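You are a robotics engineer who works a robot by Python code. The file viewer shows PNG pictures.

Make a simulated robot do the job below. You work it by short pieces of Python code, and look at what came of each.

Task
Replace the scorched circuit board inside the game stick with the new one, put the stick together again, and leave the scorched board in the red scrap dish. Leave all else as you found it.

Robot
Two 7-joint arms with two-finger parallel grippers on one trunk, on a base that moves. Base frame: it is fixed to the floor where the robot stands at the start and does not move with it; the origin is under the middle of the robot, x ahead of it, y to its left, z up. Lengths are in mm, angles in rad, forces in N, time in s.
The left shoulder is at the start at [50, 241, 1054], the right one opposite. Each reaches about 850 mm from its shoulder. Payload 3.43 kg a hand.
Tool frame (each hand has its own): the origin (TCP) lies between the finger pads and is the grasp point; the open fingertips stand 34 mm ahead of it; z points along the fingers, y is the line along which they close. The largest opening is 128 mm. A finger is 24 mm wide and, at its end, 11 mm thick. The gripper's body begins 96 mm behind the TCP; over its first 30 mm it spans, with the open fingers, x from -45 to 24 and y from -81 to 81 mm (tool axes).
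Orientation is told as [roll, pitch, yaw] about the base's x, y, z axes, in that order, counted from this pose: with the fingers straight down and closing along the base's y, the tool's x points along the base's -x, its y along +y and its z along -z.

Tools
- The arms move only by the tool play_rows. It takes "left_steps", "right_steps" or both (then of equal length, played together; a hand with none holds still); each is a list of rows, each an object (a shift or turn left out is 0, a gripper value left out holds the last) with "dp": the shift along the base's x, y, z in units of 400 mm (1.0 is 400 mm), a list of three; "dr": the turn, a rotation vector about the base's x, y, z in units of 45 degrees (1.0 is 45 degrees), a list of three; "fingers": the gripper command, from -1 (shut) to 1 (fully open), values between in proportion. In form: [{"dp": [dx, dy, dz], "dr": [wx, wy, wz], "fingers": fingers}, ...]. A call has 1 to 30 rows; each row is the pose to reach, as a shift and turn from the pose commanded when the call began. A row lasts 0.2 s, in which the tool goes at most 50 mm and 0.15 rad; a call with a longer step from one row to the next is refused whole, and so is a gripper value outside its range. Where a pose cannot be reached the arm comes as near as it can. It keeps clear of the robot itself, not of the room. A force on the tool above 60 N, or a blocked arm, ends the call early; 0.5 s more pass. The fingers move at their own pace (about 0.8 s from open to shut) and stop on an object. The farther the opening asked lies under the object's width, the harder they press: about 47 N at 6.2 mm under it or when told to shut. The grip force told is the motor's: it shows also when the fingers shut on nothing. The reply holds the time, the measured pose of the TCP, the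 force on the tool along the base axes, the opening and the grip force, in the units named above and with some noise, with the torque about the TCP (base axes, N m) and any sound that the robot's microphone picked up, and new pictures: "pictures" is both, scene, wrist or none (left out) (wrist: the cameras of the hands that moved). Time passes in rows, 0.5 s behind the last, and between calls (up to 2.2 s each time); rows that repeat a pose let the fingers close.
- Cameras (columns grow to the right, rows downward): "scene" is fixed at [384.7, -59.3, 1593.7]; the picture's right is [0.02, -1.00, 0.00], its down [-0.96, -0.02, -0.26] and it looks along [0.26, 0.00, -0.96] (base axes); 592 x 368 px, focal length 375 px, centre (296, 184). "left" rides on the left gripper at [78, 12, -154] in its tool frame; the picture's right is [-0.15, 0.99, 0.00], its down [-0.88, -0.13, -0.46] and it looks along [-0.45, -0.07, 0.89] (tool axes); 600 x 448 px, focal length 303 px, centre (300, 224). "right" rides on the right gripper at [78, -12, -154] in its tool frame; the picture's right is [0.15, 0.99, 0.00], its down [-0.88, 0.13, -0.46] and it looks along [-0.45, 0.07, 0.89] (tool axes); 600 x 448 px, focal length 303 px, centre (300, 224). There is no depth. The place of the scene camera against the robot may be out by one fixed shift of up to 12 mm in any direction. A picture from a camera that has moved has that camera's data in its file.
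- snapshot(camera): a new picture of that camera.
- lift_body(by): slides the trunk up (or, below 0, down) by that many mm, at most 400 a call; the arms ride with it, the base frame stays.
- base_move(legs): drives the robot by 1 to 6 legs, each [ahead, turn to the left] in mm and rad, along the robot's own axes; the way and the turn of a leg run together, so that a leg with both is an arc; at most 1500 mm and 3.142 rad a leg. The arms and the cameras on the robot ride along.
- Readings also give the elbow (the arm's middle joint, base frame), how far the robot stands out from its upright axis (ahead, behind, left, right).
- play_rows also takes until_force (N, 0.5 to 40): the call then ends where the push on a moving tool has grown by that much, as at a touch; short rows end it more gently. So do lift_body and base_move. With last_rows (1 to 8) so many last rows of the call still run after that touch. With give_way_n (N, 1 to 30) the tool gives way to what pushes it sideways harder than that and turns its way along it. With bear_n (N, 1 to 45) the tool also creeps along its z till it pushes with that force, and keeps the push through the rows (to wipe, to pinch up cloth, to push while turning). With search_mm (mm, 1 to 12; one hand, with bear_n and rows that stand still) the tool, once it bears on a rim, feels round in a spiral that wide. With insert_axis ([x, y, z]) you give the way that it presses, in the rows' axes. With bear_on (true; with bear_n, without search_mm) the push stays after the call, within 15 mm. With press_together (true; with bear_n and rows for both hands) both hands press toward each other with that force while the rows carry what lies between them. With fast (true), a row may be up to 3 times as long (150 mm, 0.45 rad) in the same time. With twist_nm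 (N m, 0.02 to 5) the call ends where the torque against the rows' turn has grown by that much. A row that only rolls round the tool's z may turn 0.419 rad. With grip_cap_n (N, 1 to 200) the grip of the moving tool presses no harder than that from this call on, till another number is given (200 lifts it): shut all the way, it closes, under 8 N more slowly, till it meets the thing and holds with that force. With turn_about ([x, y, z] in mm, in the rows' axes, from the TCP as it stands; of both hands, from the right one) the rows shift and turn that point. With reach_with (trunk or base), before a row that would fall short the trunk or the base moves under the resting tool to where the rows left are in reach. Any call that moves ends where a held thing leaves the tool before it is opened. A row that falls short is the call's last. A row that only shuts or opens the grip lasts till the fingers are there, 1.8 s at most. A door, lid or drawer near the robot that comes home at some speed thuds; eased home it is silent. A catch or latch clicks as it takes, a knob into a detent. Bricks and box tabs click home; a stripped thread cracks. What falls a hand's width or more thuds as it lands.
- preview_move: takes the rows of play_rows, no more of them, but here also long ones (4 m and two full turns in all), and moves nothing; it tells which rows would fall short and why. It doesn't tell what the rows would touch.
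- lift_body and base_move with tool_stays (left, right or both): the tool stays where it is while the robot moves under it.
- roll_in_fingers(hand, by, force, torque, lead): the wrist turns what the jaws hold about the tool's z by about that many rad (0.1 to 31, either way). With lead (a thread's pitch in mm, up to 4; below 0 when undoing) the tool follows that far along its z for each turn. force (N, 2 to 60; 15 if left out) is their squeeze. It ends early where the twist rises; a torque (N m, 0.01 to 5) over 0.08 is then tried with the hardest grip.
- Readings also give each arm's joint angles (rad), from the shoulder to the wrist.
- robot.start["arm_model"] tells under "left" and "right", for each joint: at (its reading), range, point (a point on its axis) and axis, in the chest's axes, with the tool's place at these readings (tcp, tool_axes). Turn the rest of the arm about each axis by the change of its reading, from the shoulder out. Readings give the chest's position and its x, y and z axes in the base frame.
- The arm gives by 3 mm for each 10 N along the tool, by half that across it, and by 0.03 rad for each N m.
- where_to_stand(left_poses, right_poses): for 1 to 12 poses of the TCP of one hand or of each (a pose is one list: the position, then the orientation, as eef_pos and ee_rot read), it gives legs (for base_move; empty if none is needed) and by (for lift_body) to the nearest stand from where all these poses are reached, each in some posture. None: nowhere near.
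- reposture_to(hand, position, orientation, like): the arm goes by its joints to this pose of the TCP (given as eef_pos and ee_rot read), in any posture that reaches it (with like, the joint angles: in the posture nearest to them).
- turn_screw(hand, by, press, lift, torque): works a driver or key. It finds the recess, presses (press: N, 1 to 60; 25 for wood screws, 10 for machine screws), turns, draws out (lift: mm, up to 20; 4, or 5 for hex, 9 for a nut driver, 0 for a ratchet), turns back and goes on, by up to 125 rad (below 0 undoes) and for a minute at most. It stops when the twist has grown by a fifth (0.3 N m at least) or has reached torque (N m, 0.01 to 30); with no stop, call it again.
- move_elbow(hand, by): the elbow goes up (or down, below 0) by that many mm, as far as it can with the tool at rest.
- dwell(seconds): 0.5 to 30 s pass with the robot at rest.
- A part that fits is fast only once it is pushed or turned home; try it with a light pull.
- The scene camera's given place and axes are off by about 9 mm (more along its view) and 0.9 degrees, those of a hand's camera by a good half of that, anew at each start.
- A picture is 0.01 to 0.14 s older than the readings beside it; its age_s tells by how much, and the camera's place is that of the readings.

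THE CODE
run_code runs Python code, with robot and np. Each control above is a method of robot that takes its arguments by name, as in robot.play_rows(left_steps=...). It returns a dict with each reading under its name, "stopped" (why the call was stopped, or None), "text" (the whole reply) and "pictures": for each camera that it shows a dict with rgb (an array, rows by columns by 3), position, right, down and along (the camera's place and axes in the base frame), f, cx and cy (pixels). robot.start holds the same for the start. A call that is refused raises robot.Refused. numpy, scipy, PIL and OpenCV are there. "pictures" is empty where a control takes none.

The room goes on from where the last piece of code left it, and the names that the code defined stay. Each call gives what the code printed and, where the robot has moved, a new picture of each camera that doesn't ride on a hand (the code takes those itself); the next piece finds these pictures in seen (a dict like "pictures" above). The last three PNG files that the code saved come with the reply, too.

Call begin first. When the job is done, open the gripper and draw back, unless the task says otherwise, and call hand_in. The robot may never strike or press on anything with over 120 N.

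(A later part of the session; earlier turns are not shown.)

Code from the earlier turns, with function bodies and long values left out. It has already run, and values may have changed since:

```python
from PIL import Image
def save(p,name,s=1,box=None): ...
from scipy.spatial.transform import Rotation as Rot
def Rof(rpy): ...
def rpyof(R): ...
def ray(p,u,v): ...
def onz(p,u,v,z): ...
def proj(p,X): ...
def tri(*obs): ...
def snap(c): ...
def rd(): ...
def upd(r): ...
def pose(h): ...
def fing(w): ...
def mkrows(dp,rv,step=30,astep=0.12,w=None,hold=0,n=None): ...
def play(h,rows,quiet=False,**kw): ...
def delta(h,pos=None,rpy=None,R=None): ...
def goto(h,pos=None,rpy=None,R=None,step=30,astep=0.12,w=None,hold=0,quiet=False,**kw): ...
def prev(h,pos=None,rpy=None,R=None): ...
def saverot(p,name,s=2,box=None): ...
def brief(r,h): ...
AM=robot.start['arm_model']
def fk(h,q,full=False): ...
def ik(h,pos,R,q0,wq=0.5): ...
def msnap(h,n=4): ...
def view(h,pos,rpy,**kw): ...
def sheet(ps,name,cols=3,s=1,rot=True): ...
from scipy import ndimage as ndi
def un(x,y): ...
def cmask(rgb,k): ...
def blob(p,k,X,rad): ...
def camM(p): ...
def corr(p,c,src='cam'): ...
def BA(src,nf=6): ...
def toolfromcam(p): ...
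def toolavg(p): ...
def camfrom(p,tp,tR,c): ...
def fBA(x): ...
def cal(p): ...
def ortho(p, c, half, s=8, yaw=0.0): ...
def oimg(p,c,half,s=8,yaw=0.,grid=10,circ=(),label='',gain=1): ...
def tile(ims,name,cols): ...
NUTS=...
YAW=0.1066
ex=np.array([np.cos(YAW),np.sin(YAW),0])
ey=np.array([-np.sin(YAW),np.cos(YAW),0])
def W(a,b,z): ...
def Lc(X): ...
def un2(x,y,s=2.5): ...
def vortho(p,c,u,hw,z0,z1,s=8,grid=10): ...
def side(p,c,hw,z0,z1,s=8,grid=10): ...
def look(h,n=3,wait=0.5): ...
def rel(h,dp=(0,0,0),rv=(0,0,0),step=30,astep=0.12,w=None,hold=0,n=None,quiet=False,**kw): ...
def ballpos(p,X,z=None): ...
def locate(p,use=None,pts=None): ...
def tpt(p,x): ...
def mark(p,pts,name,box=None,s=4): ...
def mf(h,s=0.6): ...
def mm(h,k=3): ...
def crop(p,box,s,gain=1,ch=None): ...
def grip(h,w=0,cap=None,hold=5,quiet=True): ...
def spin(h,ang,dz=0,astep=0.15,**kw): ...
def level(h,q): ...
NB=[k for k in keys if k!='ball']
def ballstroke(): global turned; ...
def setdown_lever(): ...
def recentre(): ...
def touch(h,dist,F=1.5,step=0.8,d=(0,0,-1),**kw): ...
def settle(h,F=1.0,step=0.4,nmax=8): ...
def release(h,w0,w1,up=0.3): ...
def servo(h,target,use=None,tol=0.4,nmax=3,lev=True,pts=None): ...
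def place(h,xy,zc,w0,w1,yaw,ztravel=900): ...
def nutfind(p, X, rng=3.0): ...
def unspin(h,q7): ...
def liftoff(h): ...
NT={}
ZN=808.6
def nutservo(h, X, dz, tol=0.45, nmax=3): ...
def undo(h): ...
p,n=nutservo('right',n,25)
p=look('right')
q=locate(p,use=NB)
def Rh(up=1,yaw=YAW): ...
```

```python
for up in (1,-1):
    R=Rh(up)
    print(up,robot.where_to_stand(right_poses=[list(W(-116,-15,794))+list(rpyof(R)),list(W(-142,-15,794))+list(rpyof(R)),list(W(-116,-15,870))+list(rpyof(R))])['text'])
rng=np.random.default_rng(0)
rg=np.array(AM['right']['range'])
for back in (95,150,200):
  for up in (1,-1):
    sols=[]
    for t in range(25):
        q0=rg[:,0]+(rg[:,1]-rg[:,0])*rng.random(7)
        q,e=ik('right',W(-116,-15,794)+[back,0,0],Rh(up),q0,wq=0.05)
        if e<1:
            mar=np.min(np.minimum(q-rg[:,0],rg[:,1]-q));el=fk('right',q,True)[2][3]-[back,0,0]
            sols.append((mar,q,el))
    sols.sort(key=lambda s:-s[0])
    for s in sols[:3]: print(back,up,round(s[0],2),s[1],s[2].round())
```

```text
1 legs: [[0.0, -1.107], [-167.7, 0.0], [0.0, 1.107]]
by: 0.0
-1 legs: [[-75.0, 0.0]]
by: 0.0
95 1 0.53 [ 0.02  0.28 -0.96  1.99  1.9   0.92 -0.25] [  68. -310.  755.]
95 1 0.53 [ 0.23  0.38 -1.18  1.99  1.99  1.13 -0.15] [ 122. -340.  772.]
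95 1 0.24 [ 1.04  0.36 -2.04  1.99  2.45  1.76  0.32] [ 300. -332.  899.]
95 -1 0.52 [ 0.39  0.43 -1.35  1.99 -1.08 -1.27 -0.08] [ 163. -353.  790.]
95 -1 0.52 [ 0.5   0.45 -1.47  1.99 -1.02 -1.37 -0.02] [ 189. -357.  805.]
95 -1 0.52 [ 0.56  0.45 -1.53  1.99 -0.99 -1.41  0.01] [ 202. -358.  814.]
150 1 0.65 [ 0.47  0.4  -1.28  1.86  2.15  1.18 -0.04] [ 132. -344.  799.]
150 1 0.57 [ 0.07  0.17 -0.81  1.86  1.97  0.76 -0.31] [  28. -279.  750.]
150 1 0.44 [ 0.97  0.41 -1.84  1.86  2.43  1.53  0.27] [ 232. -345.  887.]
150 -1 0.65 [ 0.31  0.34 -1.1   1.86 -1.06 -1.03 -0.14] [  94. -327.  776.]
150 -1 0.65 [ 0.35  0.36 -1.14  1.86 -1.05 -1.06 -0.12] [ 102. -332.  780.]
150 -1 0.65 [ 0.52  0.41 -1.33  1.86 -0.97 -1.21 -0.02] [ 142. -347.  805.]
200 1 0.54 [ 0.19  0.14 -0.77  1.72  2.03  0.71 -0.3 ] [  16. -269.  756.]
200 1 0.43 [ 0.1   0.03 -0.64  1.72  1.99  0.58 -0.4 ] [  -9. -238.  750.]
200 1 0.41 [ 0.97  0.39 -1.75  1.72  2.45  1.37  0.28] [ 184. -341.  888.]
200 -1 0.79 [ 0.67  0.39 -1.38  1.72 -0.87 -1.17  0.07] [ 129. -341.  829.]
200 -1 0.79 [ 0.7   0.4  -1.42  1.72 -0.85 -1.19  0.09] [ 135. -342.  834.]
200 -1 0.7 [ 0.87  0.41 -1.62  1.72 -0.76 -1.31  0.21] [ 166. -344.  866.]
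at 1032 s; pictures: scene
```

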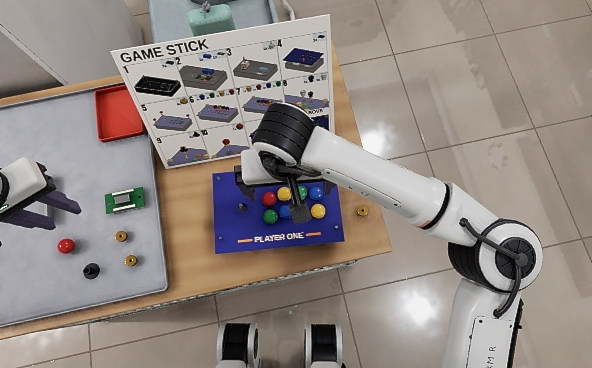

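```python
r=goto('right',[540,-420,1000],[0,0,-0.6])
r=upd(robot.base_move(legs=[[-100,0]]));brief(r,'right');print(r['robot x, y, heading'],r['chest position'])
RH=Rh(-1)
q,e=ik('right',np.array([450,-420,930.]),RH,np.array([0.6,0.8,-1.4,2.0,-1.08,-1.27,-0.08]));print(q,e,fk('right',q,True)[2][3])
```

```text
right pos [539.0, -419.8, 1000.0] rot [-0.004, 0.002, -0.596] F [-0.1, 0.3, 0.6] M [-0.03, -0.01, 0.0] w 128.2 g 0.1 stop None t 1034.7
right pos [439.9, -419.8, 999.4] rot [-0.006, 0.0, -0.596] F [0.5, 1.8, -0.9] M [-0.01, 0.0, 0.01] w 128.2 g 0.1 stop None t 1036.1
[-6.1, 1.1, 0.003] [-4.8, -0.4, 1056.8]
[ 0.7   1.88 -1.39  2.27 -1.22 -0.75  1.09] 0.00521255826576324 [   0.23 -543.22 1115.9 ]
at 1036 s; pictures: scene
```

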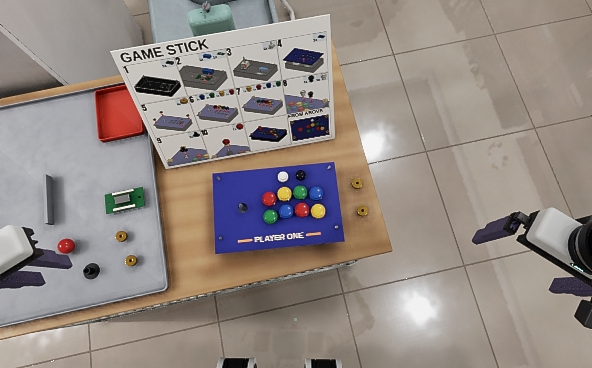

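```python
G=W(-115,-15,794)
q,e=ik('right',G,RH,np.array([0.45,0.44,-1.4,1.99,-1.05,-1.3,-0.05]));print(q,e);QG=q
for P in (W(-145,-15,794),[425,-150,800],[425,-300,810],[430,-400,820],[440,-450,830]):
    q,e=ik('right',np.array(P,float),RH,q);print(P,q,round(e,2),fk('right',q,True)[2][3].round())
QI=q
q=QG
for P in (W(-115,-15,870),[463,-150,870],[463,-300,870],[480,-450,870],[520,-500,870]):
    q,e=ik('right',np.array(P,float),RH,q);print(P,q,round(e,2),fk('right',q,True)[2][3].round())
print(rd()['right_joint angles'])
```

```text
[ 0.45  0.44 -1.4   1.98 -1.04 -1.31 -0.05] 2.7405648238346725e-05
[434.12 -37.09 794.  ] [ 0.4   0.46 -1.43  2.04 -1.1  -1.36 -0.06] 0.0 [ 159. -360.  793.]
[425, -150, 800] [ 0.37  0.86 -1.41  2.24 -1.12 -1.28  0.13] 0.0 [ 126. -464.  855.]
[425, -300, 810] [ 0.37  1.38 -1.39  2.25 -1.22 -1.12  0.64] 0.0 [  77. -542.  985.]
[430, -400, 820] [ 0.37  1.61 -1.38  2.11 -1.38 -1.03  1.05] 0.0 [  51. -552. 1051.]
[440, -450, 830] [ 0.39  1.68 -1.36  2.   -1.46 -0.98  1.25] 0.0 [  44. -552. 1072.]
[463.95 -33.9  870.  ] [ 0.52  0.42 -1.33  2.17 -0.89 -1.39 -0.27] 0.0 [ 195. -351.  808.]
[463, -150, 870] [ 0.48  0.87 -1.26  2.36 -0.85 -1.24 -0.06] 0.0 [ 150. -466.  869.]
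[463, -300, 870] [ 0.45  1.44 -1.23  2.34 -0.98 -0.99  0.52] 0.0 [  77. -546. 1006.]
[480, -450, 870] [ 0.45  1.7  -1.23  2.01 -1.36 -0.81  1.22] 0.0 [  42. -551. 1078.]
[520, -500, 870] [ 0.49  1.62 -1.17  1.78 -1.53 -0.68  1.45] 0.0 [  53. -552. 1059.]
[1.943, 1.131, -1.501, 1.517, -1.426, 1.99, -2.122]
at 1036 s; pictures: none, as the robot has not moved
```

```python
p1=view('right',[440,-450,1000],[0,-0.3,-1.5]);p2=view('right',[420,-450,1000],[0,-0.3,-2.5])
sheet([p1,p2],'a',2,1.4)
r=goto('right',[450,-450,950],[0,0,-1.2]);print(r['right_joint angles'])
```

```text
right pos [440.0, -450.3, 1001.6] rot [0.005, -0.301, -1.502] F [-0.1, 0.1, -1.0] M [0.03, 0.01, 0.02] w 128.2 g 0.1 stop None t 1038.2
right pos [420.6, -449.5, 998.4] rot [-0.004, -0.299, -2.501] F [-0.4, -0.5, -1.2] M [-0.03, 0.0, 0.03] w 128.2 g 0.1 stop None t 1041.1
right pos [449.1, -449.5, 950.3] rot [-0.003, -0.002, -1.203] F [-0.3, 0.2, -0.3] M [-0.01, -0.02, -0.02] w 128.2 g 0.0 stop None t 1044.3
[2.168, 1.168, -1.965, 1.497, -1.358, 1.749, -1.637]
at 1044 s; pictures: scene, a.png
```

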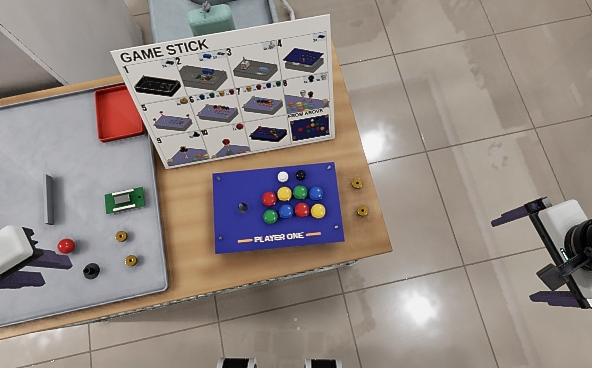

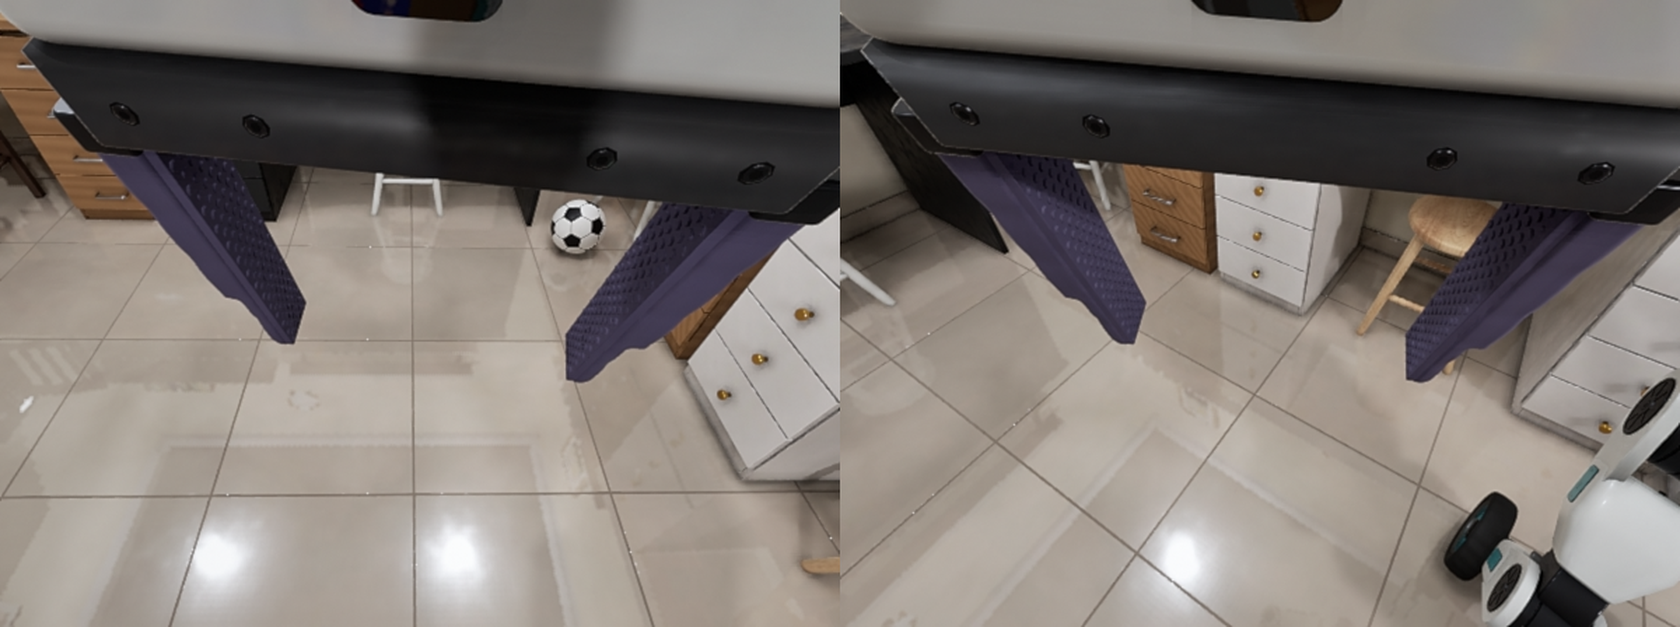

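```python
grip('right',34,200)
q,e=ik('right',np.array([480,-450,890.]),RH,np.array([0.5,1.5,-1.25,2.0,-1.36,-0.81,1.2]));print(q,e)
try:
    r=upd(robot.reposture_to(hand='right',position=[480,-450,890],orientation=list(rpyof(RH)),like=list(q)));brief(r,'right');print(r['right_joint angles'],r['right_elbow'])
    p0,_=pose('right');rows=[];last=p0
    for P in ([420,-300,860],[425,-100,810],W(-145,-15,794),G):
        P=np.array(P,float);n=int(np.ceil(np.linalg.norm(P-last)/35))
        rows+=[{'dp':list((last+(P-last)*(i+1)/n-p0)/400)} for i in range(n)];last=P
    print(len(rows),robot.preview_move(right_steps=rows)['text'])
except robot.Refused as e: print('refused',e)
```

```text
[ 0.51  1.74 -1.25  2.05 -1.33 -0.77  1.22] 0.0003729005755723794
right pos [479.1, -450.4, 889.2] rot [-1.569, -0.001, 1.677] F [0.8, -0.6, -0.5] M [-0.04, -0.01, -0.02] w 34.3 g 0.0 stop None t 1050.4
[0.515, 1.737, -1.258, 2.047, -1.339, -0.775, 1.223] [33.8, -548.8, 1089.6]
14 every row is in reach
at 1050 s; pictures: scene
```

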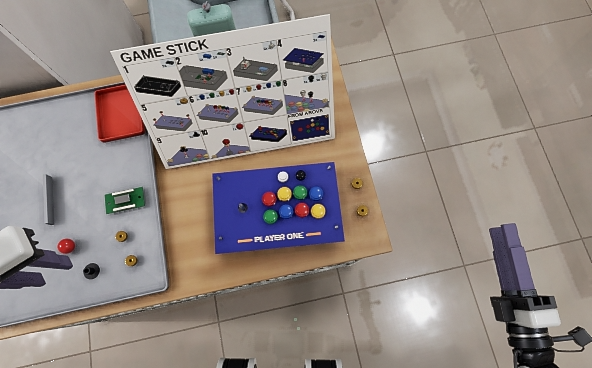

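```python
r=goto('right',[420,-300,860],R=RH,step=25)
r=goto('right',[422,-110,815],R=RH,step=25)
r=goto('right',W(-148,-15,794),R=RH,step=15,until_force=4)
print(r['right_joint angles'],r['right_elbow'])
pr=look('right');print(pr['T'],Lc(pr['T']),Rot.from_matrix(pr['TR']@RH.T).as_rotvec()*1000)
def saveh(p,name,s=2.5,box=(0,0,600,448)):
    im=Image.fromarray((255*(np.asarray(p['rgb'])/255)**(1/1.3)).astype(np.uint8)).crop(box);im.resize((int(im.width*s),int(im.height*s)),Image.LANCZOS).rotate(90,expand=True).save(name+'.png')
saveh(pr,'a')
```

```text
right pos [420.7, -299.7, 860.6] rot [-1.574, 0.002, 1.677] F [-0.4, -0.1, 0.6] M [-0.01, -0.02, -0.02] w 34.3 g 0.1 stop None t 1052.8
right pos [422.3, -110.6, 814.2] rot [-1.574, 0.002, 1.675] F [0.5, 0.0, 0.2] M [-0.02, 0.01, -0.01] w 34.3 g 0.1 stop None t 1054.9
right pos [431.0, -37.2, 795.0] rot [-1.566, 0.0, 1.676] F [-0.6, 0.6, 0.5] M [0.04, 0.03, 0.02] w 34.3 g 0.0 stop None t 1058.3
[0.403, 0.457, -1.442, 2.049, -1.093, -1.37, -0.07] [157.9, -360.6, 791.2]
[430.91 -36.96 795.01] [-148.18  -14.53  795.01] [0.19 6.07 0.37]
at 1059 s; pictures: scene, a.png
```

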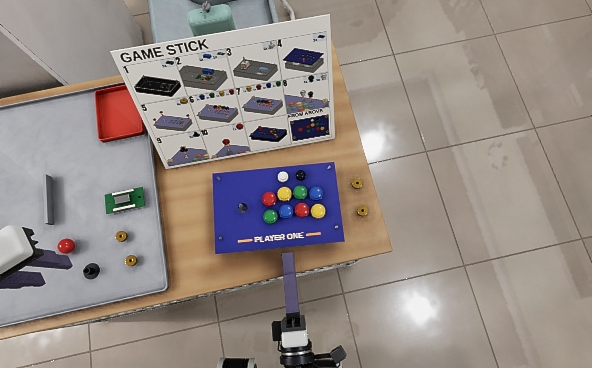

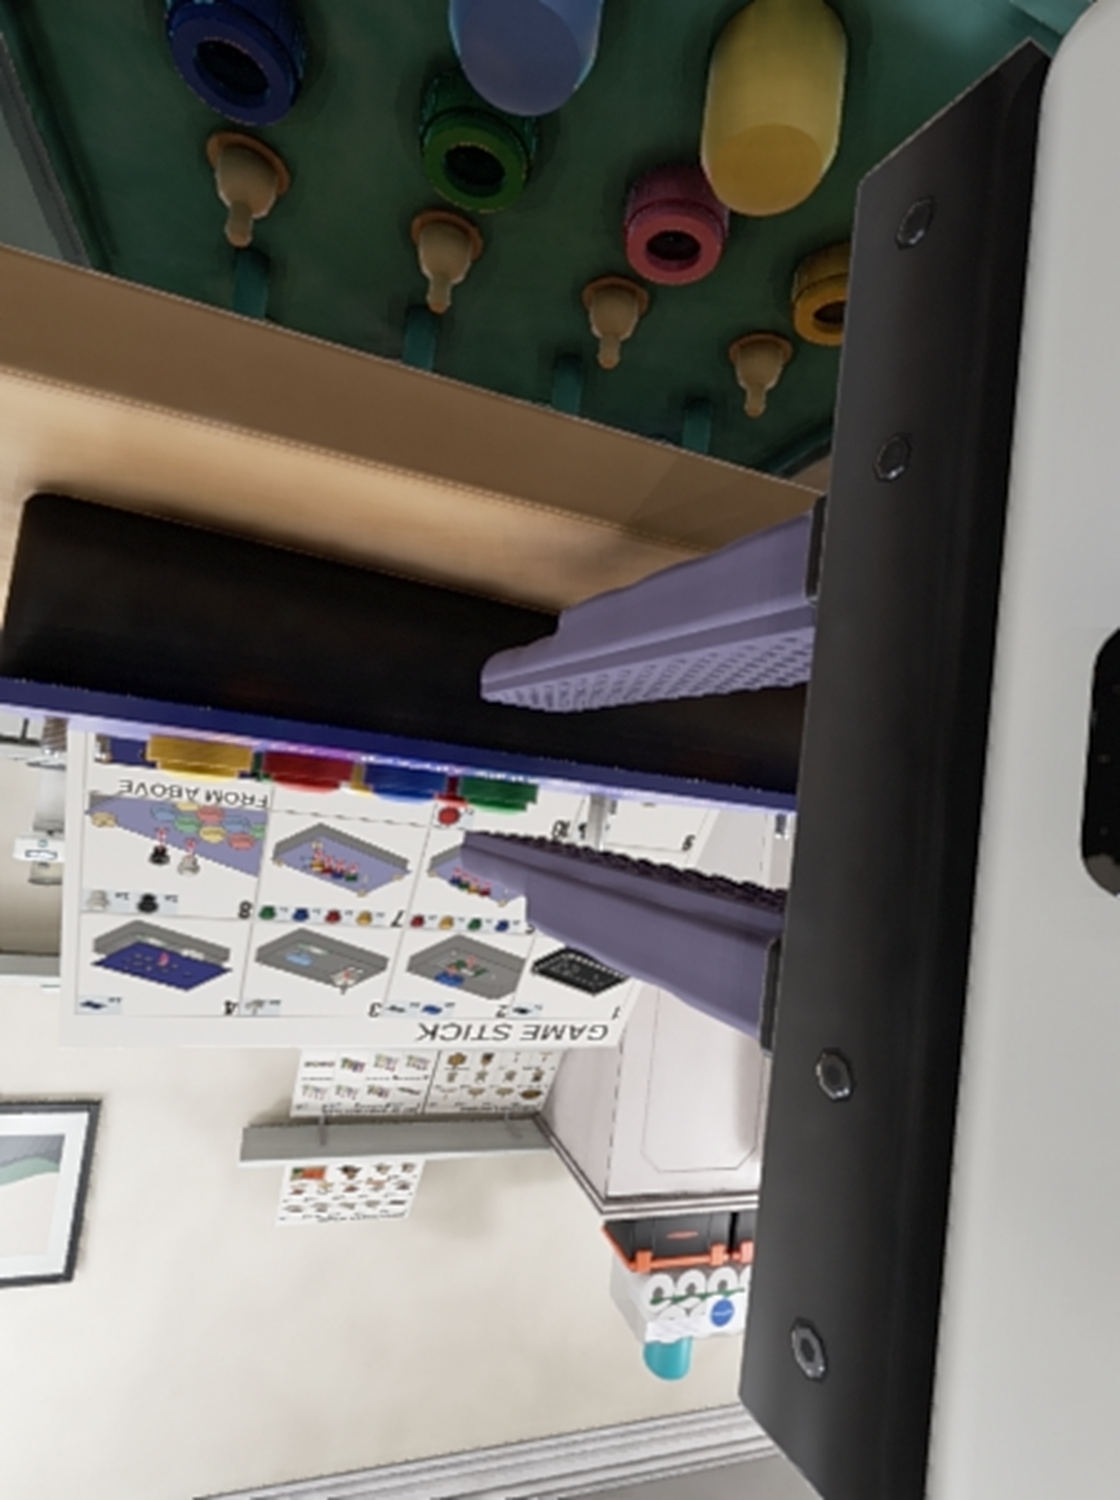

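```python
def saveh(p,name,s=2.5,box=(0,0,600,448)):
    im=Image.fromarray((255*(np.asarray(p['rgb'])/255)**(1/1.3)).astype(np.uint8)).crop(box);im=im.resize((int(im.width*s),int(im.height*s)),Image.LANCZOS).rotate(-90,expand=True)
    if name: im.save(name+'.png')
    return im
def edgez(p,b,z0=780,z1=815):
    zs=np.arange(z0,z1,0.1);X=np.array([W(-99.5,b,z) for z in zs]);out=[]
    prof=0
    for db in np.linspace(-5,5,11):
        uv=proj(p,X+db*ey)-.5;prof=prof+np.stack([ndi.map_coordinates(p['rgb'][...,c],[uv[:,1],uv[:,0]],order=1) for c in range(3)],1)/11
    return zs,prof
for b in (-110,-60,40):
    zs,pf=edgez(pr,b,786,802);print(b,[(round(z,1),int(v)) for z,v in zip(zs[::7],pf[::7,2])])
vortho(pr,W(-99.5,-30,0),-ey,90,770,820,8,5).save('a.png')
```

```text
-110 [(np.float64(786.0), 4), (np.float64(786.7), 4), (np.float64(787.4), 3), (np.float64(788.1), 3), (np.float64(788.8), 2), (np.float64(789.5), 4), (np.float64(790.2), 15), (np.float64(790.9), 45), (np.float64(791.6), 60), (np.float64(792.3), 61), (np.float64(793.0), 60), (np.float64(793.7), 60), (np.float64(794.4), 60), (np.float64(795.1), 58), (np.float64(795.8), 61), (np.float64(796.5), 134), (np.float64(797.2), 207), (np.float64(797.9), 207), (np.float64(798.6), 204), (np.float64(799.3), 207), (np.float64(800.0), 190), (np.float64(800.7), 124), (np.float64(801.4), 90)]
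-60 [(np.float64(786.0), 5), (np.float64(786.7), 4), (np.float64(787.4), 4), (np.float64(788.1), 3), (np.float64(788.8), 3), (np.float64(789.5), 7), (np.float64(790.2), 20), (np.float64(790.9), 42), (np.float64(791.6), 52), (np.float64(792.3), 54), (np.float64(793.0), 54), (np.float64(793.7), 55), (np.float64(794.4), 54), (np.float64(795.1), 54), (np.float64(795.8), 69), (np.float64(796.5), 122), (np.float64(797.2), 161), (np.float64(797.9), 153), (np.float64(798.6), 93), (np.float64(799.3), 40), (np.float64(800.0), 20), (np.float64(800.7), 14), (np.float64(801.4), 13)]
40 [(np.float64(786.0), 8), (np.float64(786.7), 7), (np.float64(787.4), 6), (np.float64(788.1), 6), (np.float64(788.8), 7), (np.float64(789.5), 15), (np.float64(790.2), 36), (np.float64(790.9), 56), (np.float64(791.6), 63), (np.float64(792.3), 64), (np.float64(793.0), 65), (np.float64(793.7), 65), (np.float64(794.4), 62), (np.float64(795.1), 66), (np.float64(795.8), 117), (np.float64(796.5), 190), (np.float64(797.2), 223), (np.float64(797.9), 219), (np.float64(798.6), 211), (np.float64(799.3), 196), (np.float64(800.0), 182), (np.float64(800.7), 190), (np.float64(801.4), 205)]
at 1059 s; pictures: a.png
```

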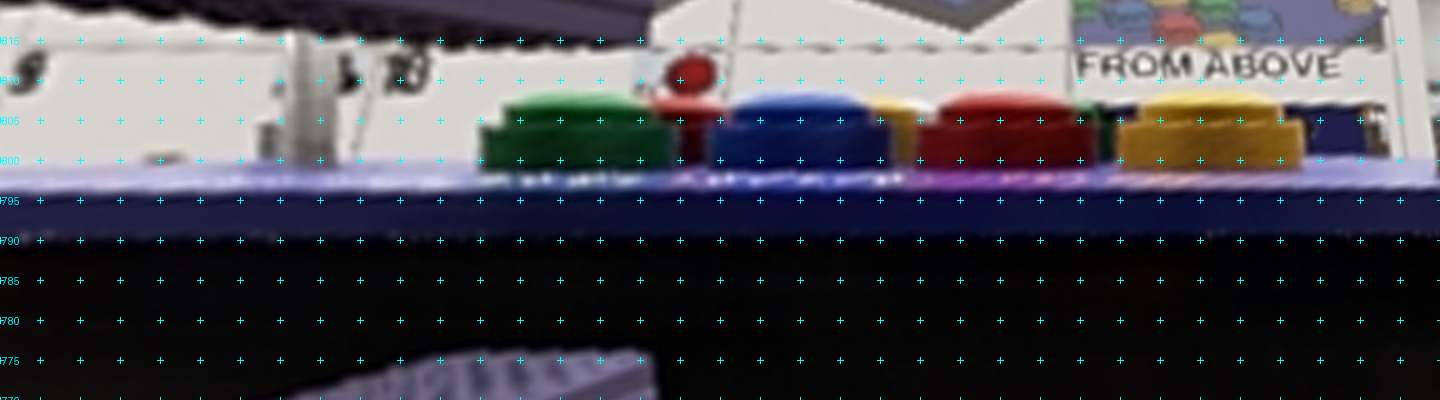

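```python
r=rel('right',np.array([0,0,-1.6])+ex*20,rv=[0,-0.006,0],step=5,until_force=3)
r=touch('right',18,1.5,0.7,d=ex);mm('right',2)
print(Lc(pose('right')[0]))
r=goto('left',[500,250,980],[0,0,0.0],w=128)
r=goto('left',[540,110,960],[0,0,-0.6],hold=1)
pl=look('left');ql=locate(pl,use=NB);saverot(pl,'a',2.5)
pr=look('right');print(Lc(pr['T']),Rot.from_matrix(pr['TR']@RH.T).as_rotvec()*1000);saveh(pr,'b',4,(150,100,450,330))
```

```text
right pos [451.1, -34.7, 792.6] rot [-1.572, -0.001, 1.679] F [-0.2, 0.1, 0.1] M [0.02, -0.01, 0.02] w 34.3 g 0.1 stop None t 1060.2
right pos [463.9, -33.2, 794.5] rot [-1.57, -0.001, 1.679] F [-0.2, -0.1, -0.3] M [0.03, 0.02, 0.03] w 34.3 g 0.1 stop stopped in row 20 (right hand): the force on the tool changed by as much as was asked; the commanded pose now lies on the row's line, as far along as the tool got t 1064.7
   >> stopped in row 20 (right hand): the force on the tool changed by as much as was asked; the commanded pose now lies on the row's line, as far along as the tool got
   F [ 0.02  0.03 -0.  ] M [ 0.    0.03 -0.01] yaw 1.679 z 794.4 q7 -0.044
[-114.97  -14.3   794.4 ]
left pos [499.6, 249.2, 981.3] rot [0.005, 0.002, -0.002] F [0.5, 0.5, -0.3] M [0.02, 0.0, -0.02] w 128.1 g 0.1 stop None t 1067.4
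left pos [539.8, 111.9, 957.0] rot [-0.004, 0.001, -0.599] F [-0.4, -0.4, 0.4] M [0.03, 0.05, -0.02] w 128.1 g 0.1 stop None t 1069.0
locate ['b1', 'g1', 'g2'] corr [ 0.45 -0.45 -0.14  0.12  0.07  0.77] rms 0.1154761165518754 T [539.2  110.82 957.99]
[-114.61  -14.18  793.64] [0.58 0.62 3.09]
at 1070 s; pictures: scene, a.png, b.png
```

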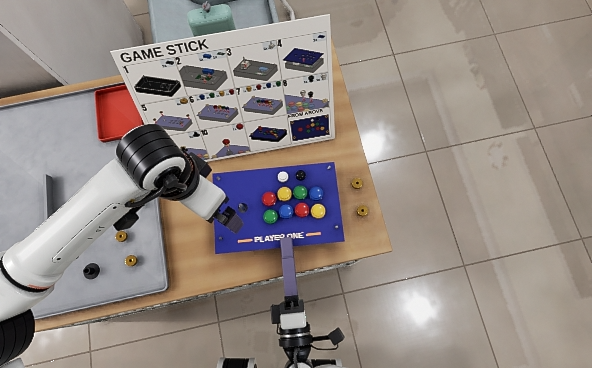

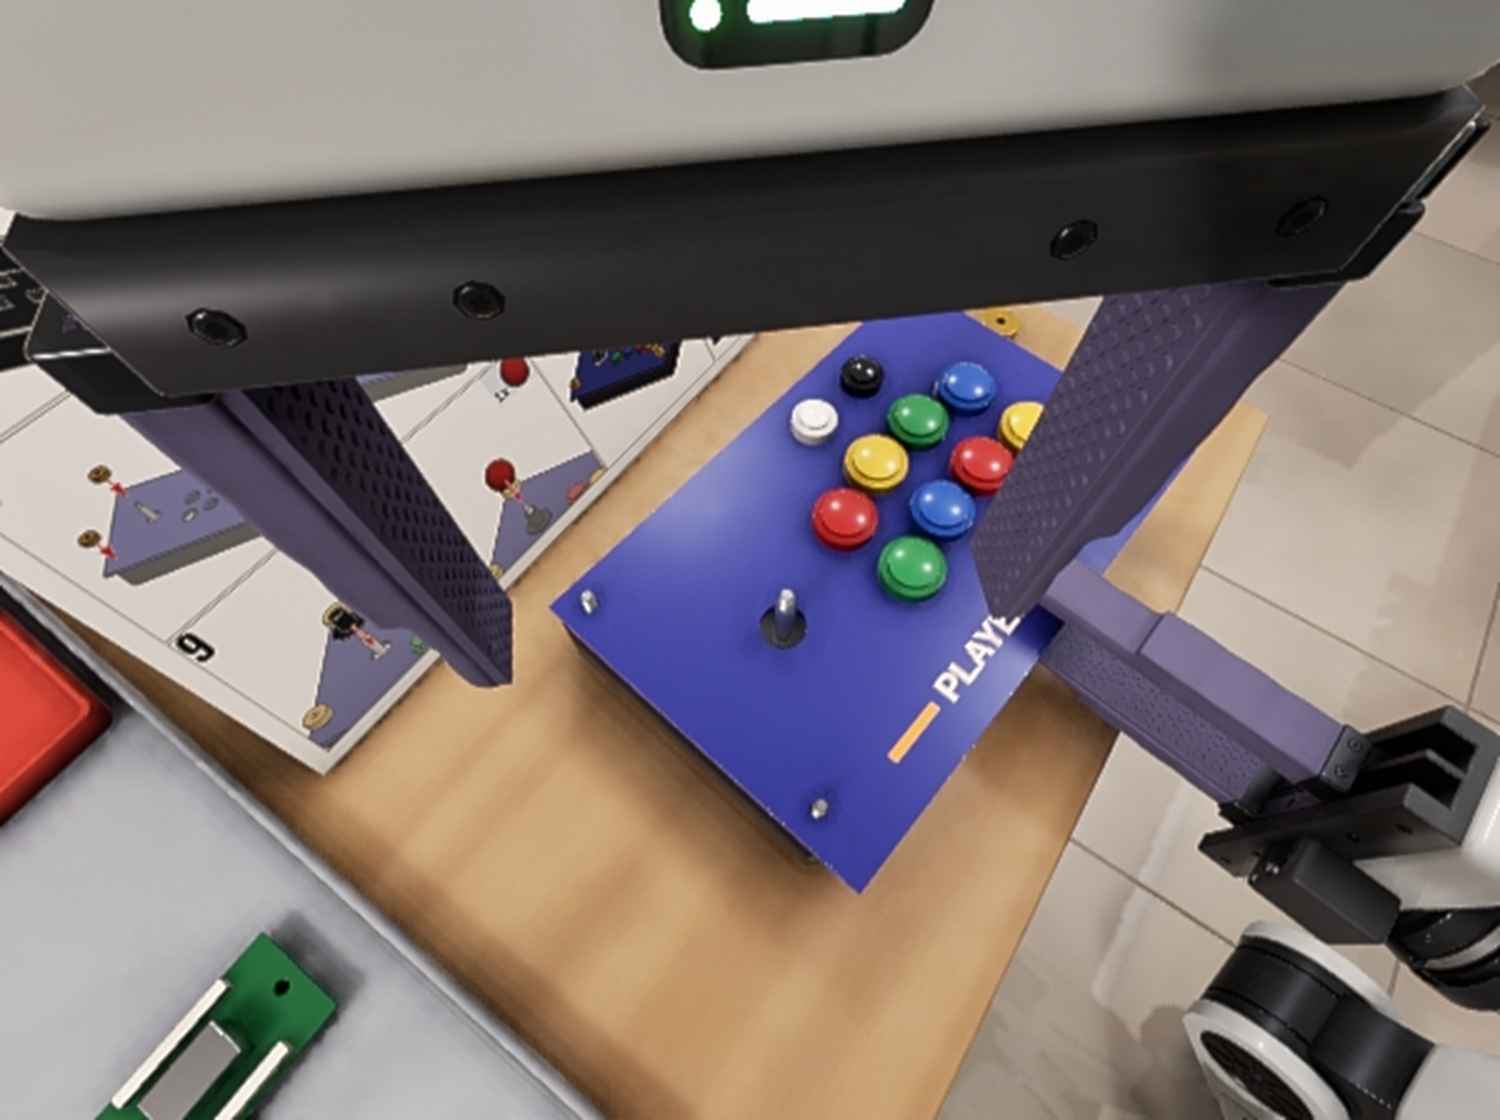

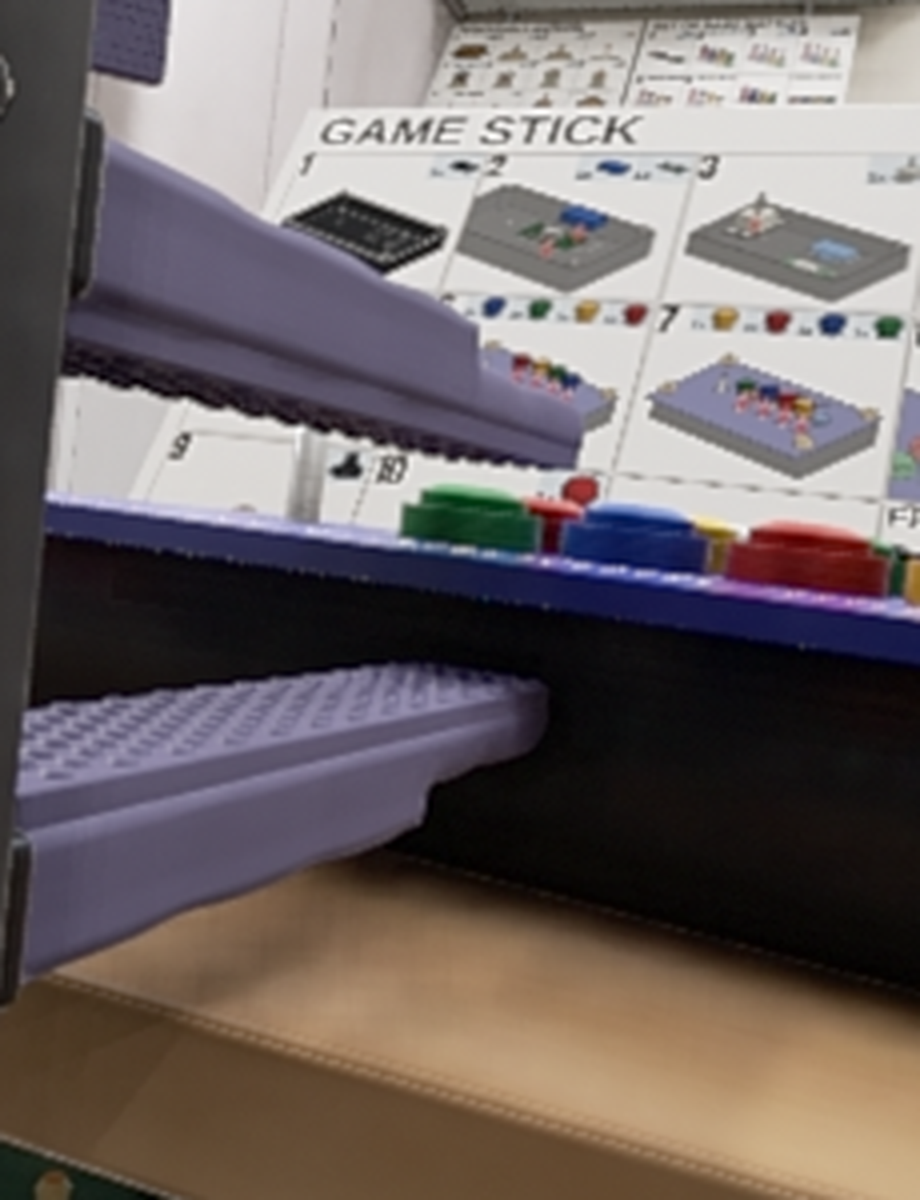

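```python
r=rel('right',-ex*1.5,n=1,quiet=True)
r=goto('left',[550,30,965],[0,0,-0.25],hold=1)
PL0=locate(look('left'),use=NB);saverot(PL0,'a',2.5)
r=play('right',[{'fingers':fing(w)} for w in (24,16,12,9,7,7)]);mm('right',1)
r=play('right',[{'fingers':fing(w)} for w in (3,0,0,0,0)]);mm('right',3)
PR0=look('right');print(Lc(PR0['T']),Rot.from_matrix(PR0['TR']@RH.T).as_rotvec()*1000);saveh(PR0,'b',4,(150,100,450,330))
```

```text
left pos [550.9, 29.8, 965.6] rot [0.005, 0.001, -0.25] F [-0.3, 0.1, 0.6] M [-0.01, -0.09, -0.02] w 128.1 g 0.1 stop None t 1072.2
locate ['b1', 'b2', 'y1', 'g1', 'g2', 'r1'] corr [ 0.21 -0.03  0.52 -0.04 -0.07 -0.65] rms 0.13581608109207402 T [550.43  29.21 965.59]
right pos [461.1, -33.6, 793.3] rot [-1.572, -0.001, 1.679] F [-0.5, 0.0, -0.4] M [0.0, 0.03, 0.01] w 8.6 g 0.1 stop None t 1074.2
   F [ 0.14 -0.32  0.49] M [-0.03  0.    0.03] yaw 1.679 z 793.3 q7 -0.045
right pos [461.0, -34.5, 793.6] rot [-1.572, -0.001, 1.679] F [0.1, 0.6, 0.2] M [-0.02, 0.0, 0.0] w 5.7 g 47.3 stop None t 1076.7
   F [-0.18  0.1   0.1 ] M [-0.01 -0.01  0.02] yaw 1.679 z 793.7 q7 -0.044
[-117.21  -14.77  793.99] [-0.17  0.12  3.4 ]
at 1079 s; pictures: scene, a.png, b.png
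```

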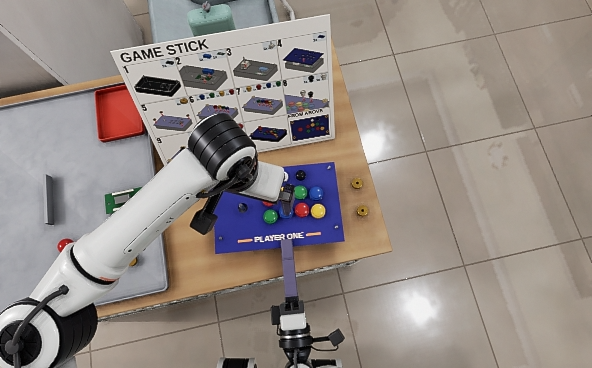

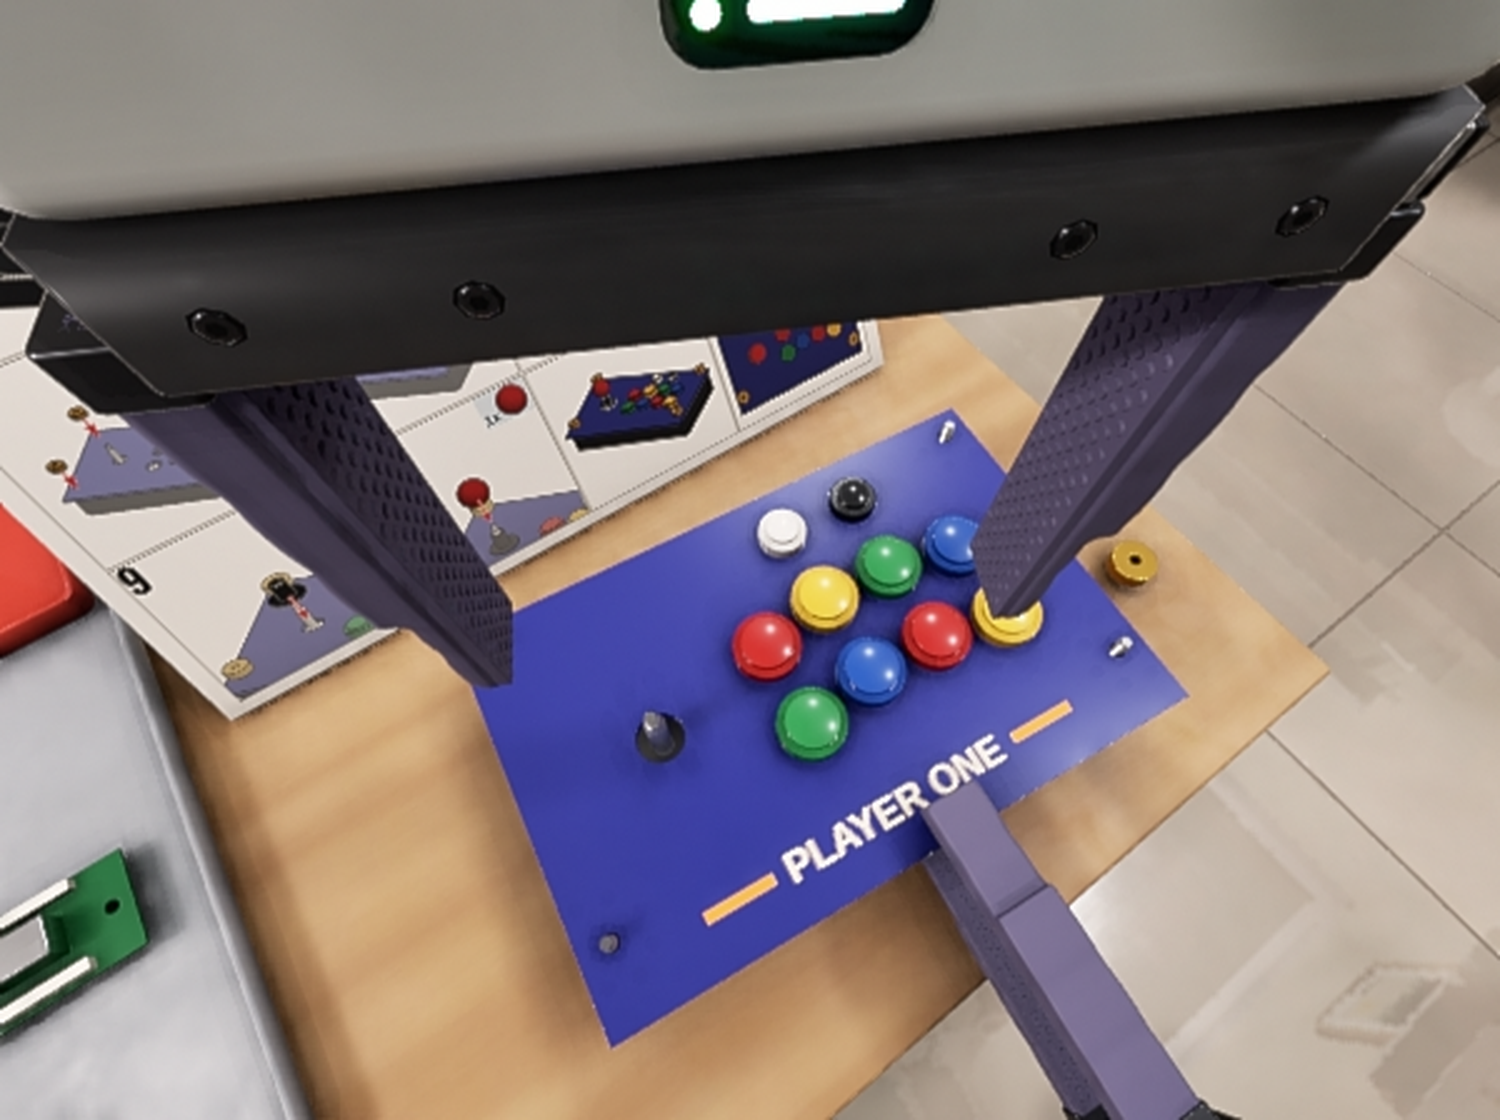

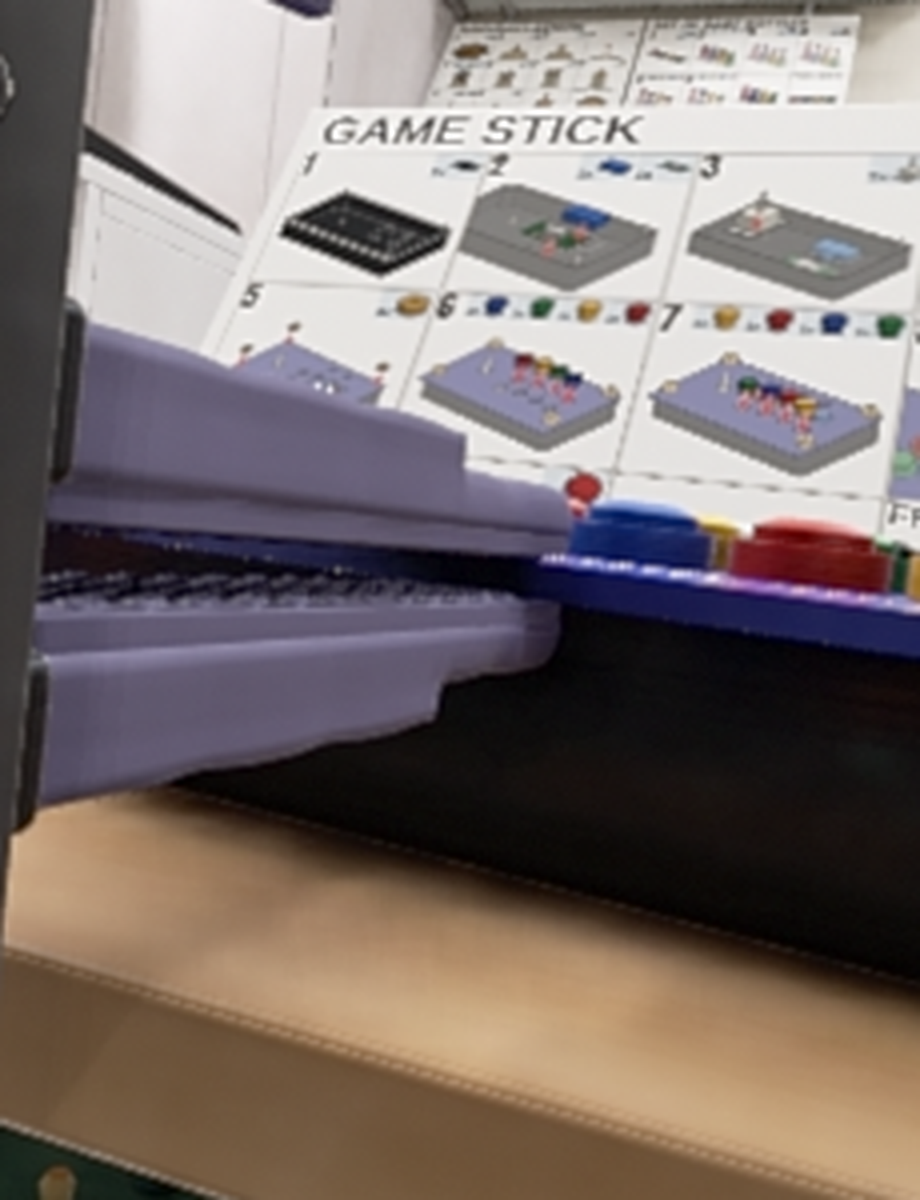

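```python
CUM=[np.zeros(3),np.zeros(3)]
def pstep(dp,rv=(0,0,0),k=2,**kw):
    r=rel('right',dp,rv,step=kw.pop('step',1.0),astep=0.004,quiet=True,**kw);CUM[0]+=dp;CUM[1]+=rv
    if r['stopped']: print(r['stopped'])
    return mm('right',k)
for i in range(4):
    f,m=pstep(np.array([0,0,1.0]),-0.004*ey)
    if f[2]<-7 or np.hypot(f[0],f[1])>5: break
pr=look('right');print(Lc(pr['T']),Rot.from_matrix(pr['TR']@RH.T).as_rotvec()*1000)
tile([saveh(PR0,None,4,(220,60,400,330)),saveh(pr,None,4,(220,60,400,330))],'a',1)
```

```text
F [-0.32  0.07 -1.02] M [0.   0.23 0.03] yaw 1.679 z 794.2 q7 -0.049
   F [-0.15  0.02 -1.92] M [0.   0.34 0.01] yaw 1.684 z 794.8 q7 -0.054
   F [ 0.09  0.1  -4.18] M [-0.07  0.45  0.02] yaw 1.683 z 795.8 q7 -0.056
   F [-0.17 -0.08 -4.17] M [-0.07  0.43  0.01] yaw 1.683 z 797.8 q7 -0.051
[-117.08  -14.76  797.34] [ 4.56 -1.13  5.09]
at 1085 s; pictures: scene, a.png
```

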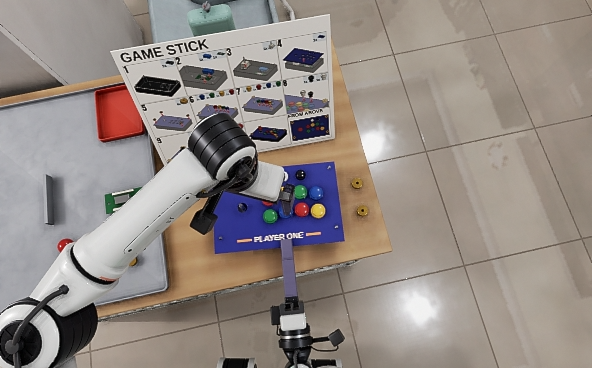

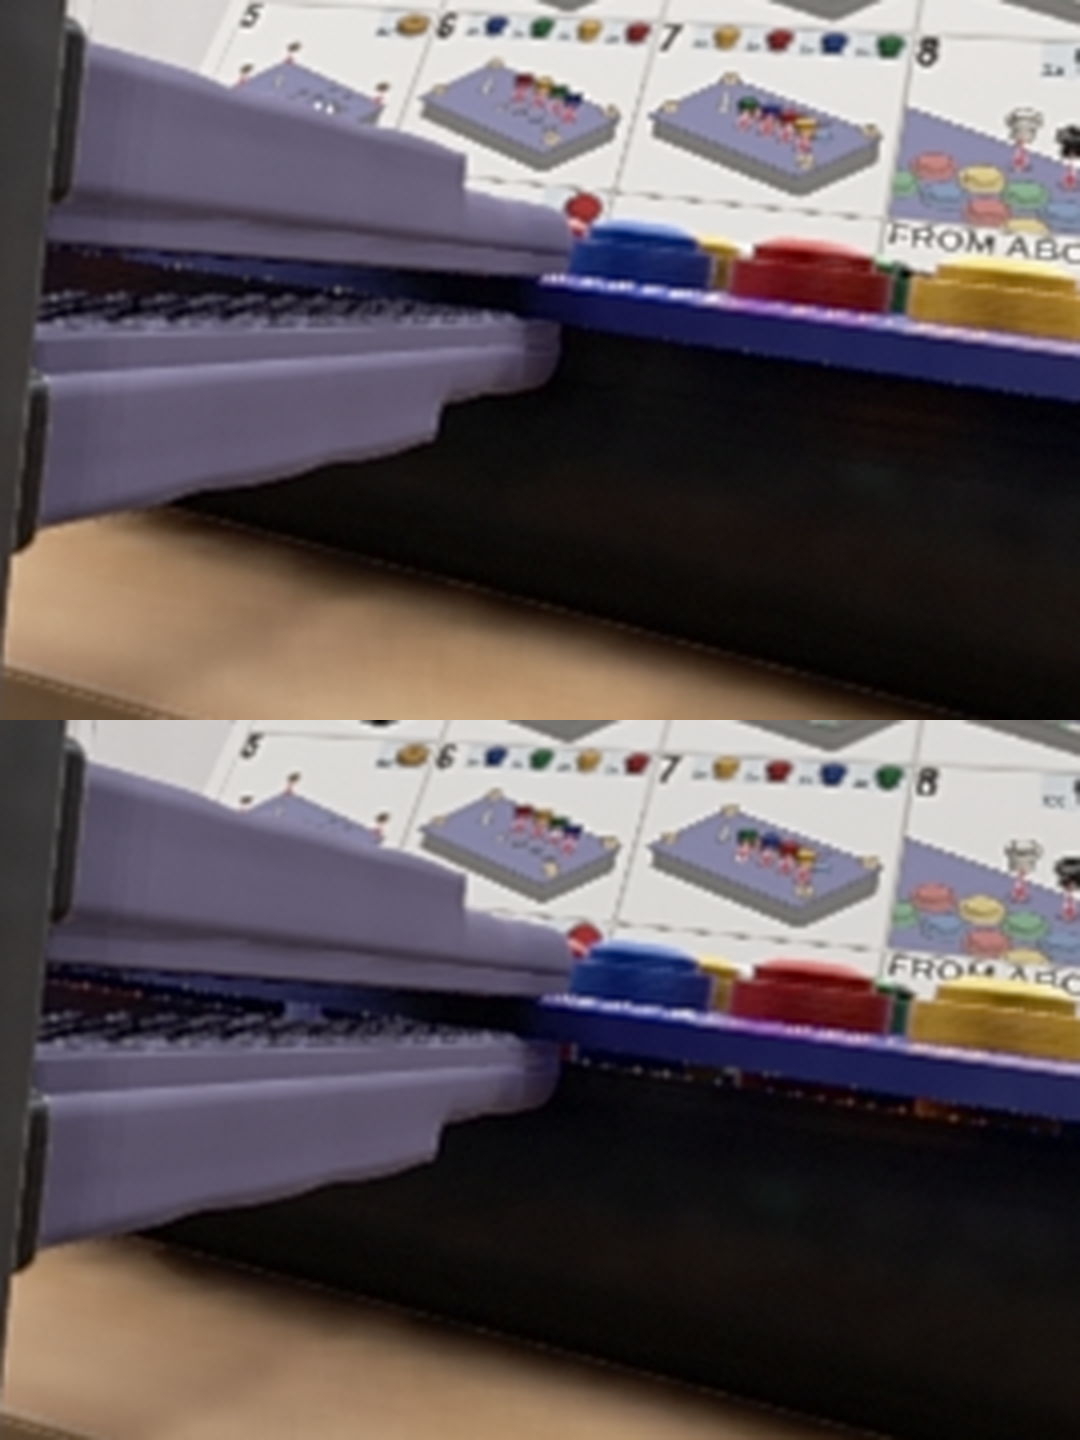

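```python
f,m=pstep(np.array([0,0,7.]),until_force=3)
f,m=pstep(np.array([0,0,7.]),until_force=3)
PR1=look('right');print(Lc(PR1['T']),Rot.from_matrix(PR1['TR']@RH.T).as_rotvec()*1000)
PL1=look('left',n=6);saverot(PL1,'a',2.5);saveh(PR1,'b',3,(100,0,450,330))
```

```text
F [ 0.21 -0.2  -3.92] M [-0.08  0.43  0.01] yaw 1.683 z 802.8 q7 -0.07
   F [ 0.14  0.12 -3.93] M [-0.08  0.46  0.  ] yaw 1.682 z 810.6 q7 -0.086
[-117.2   -13.85  810.52] [  0.84 -13.25   5.98]
at 1092 s; pictures: scene, a.png, b.png
```

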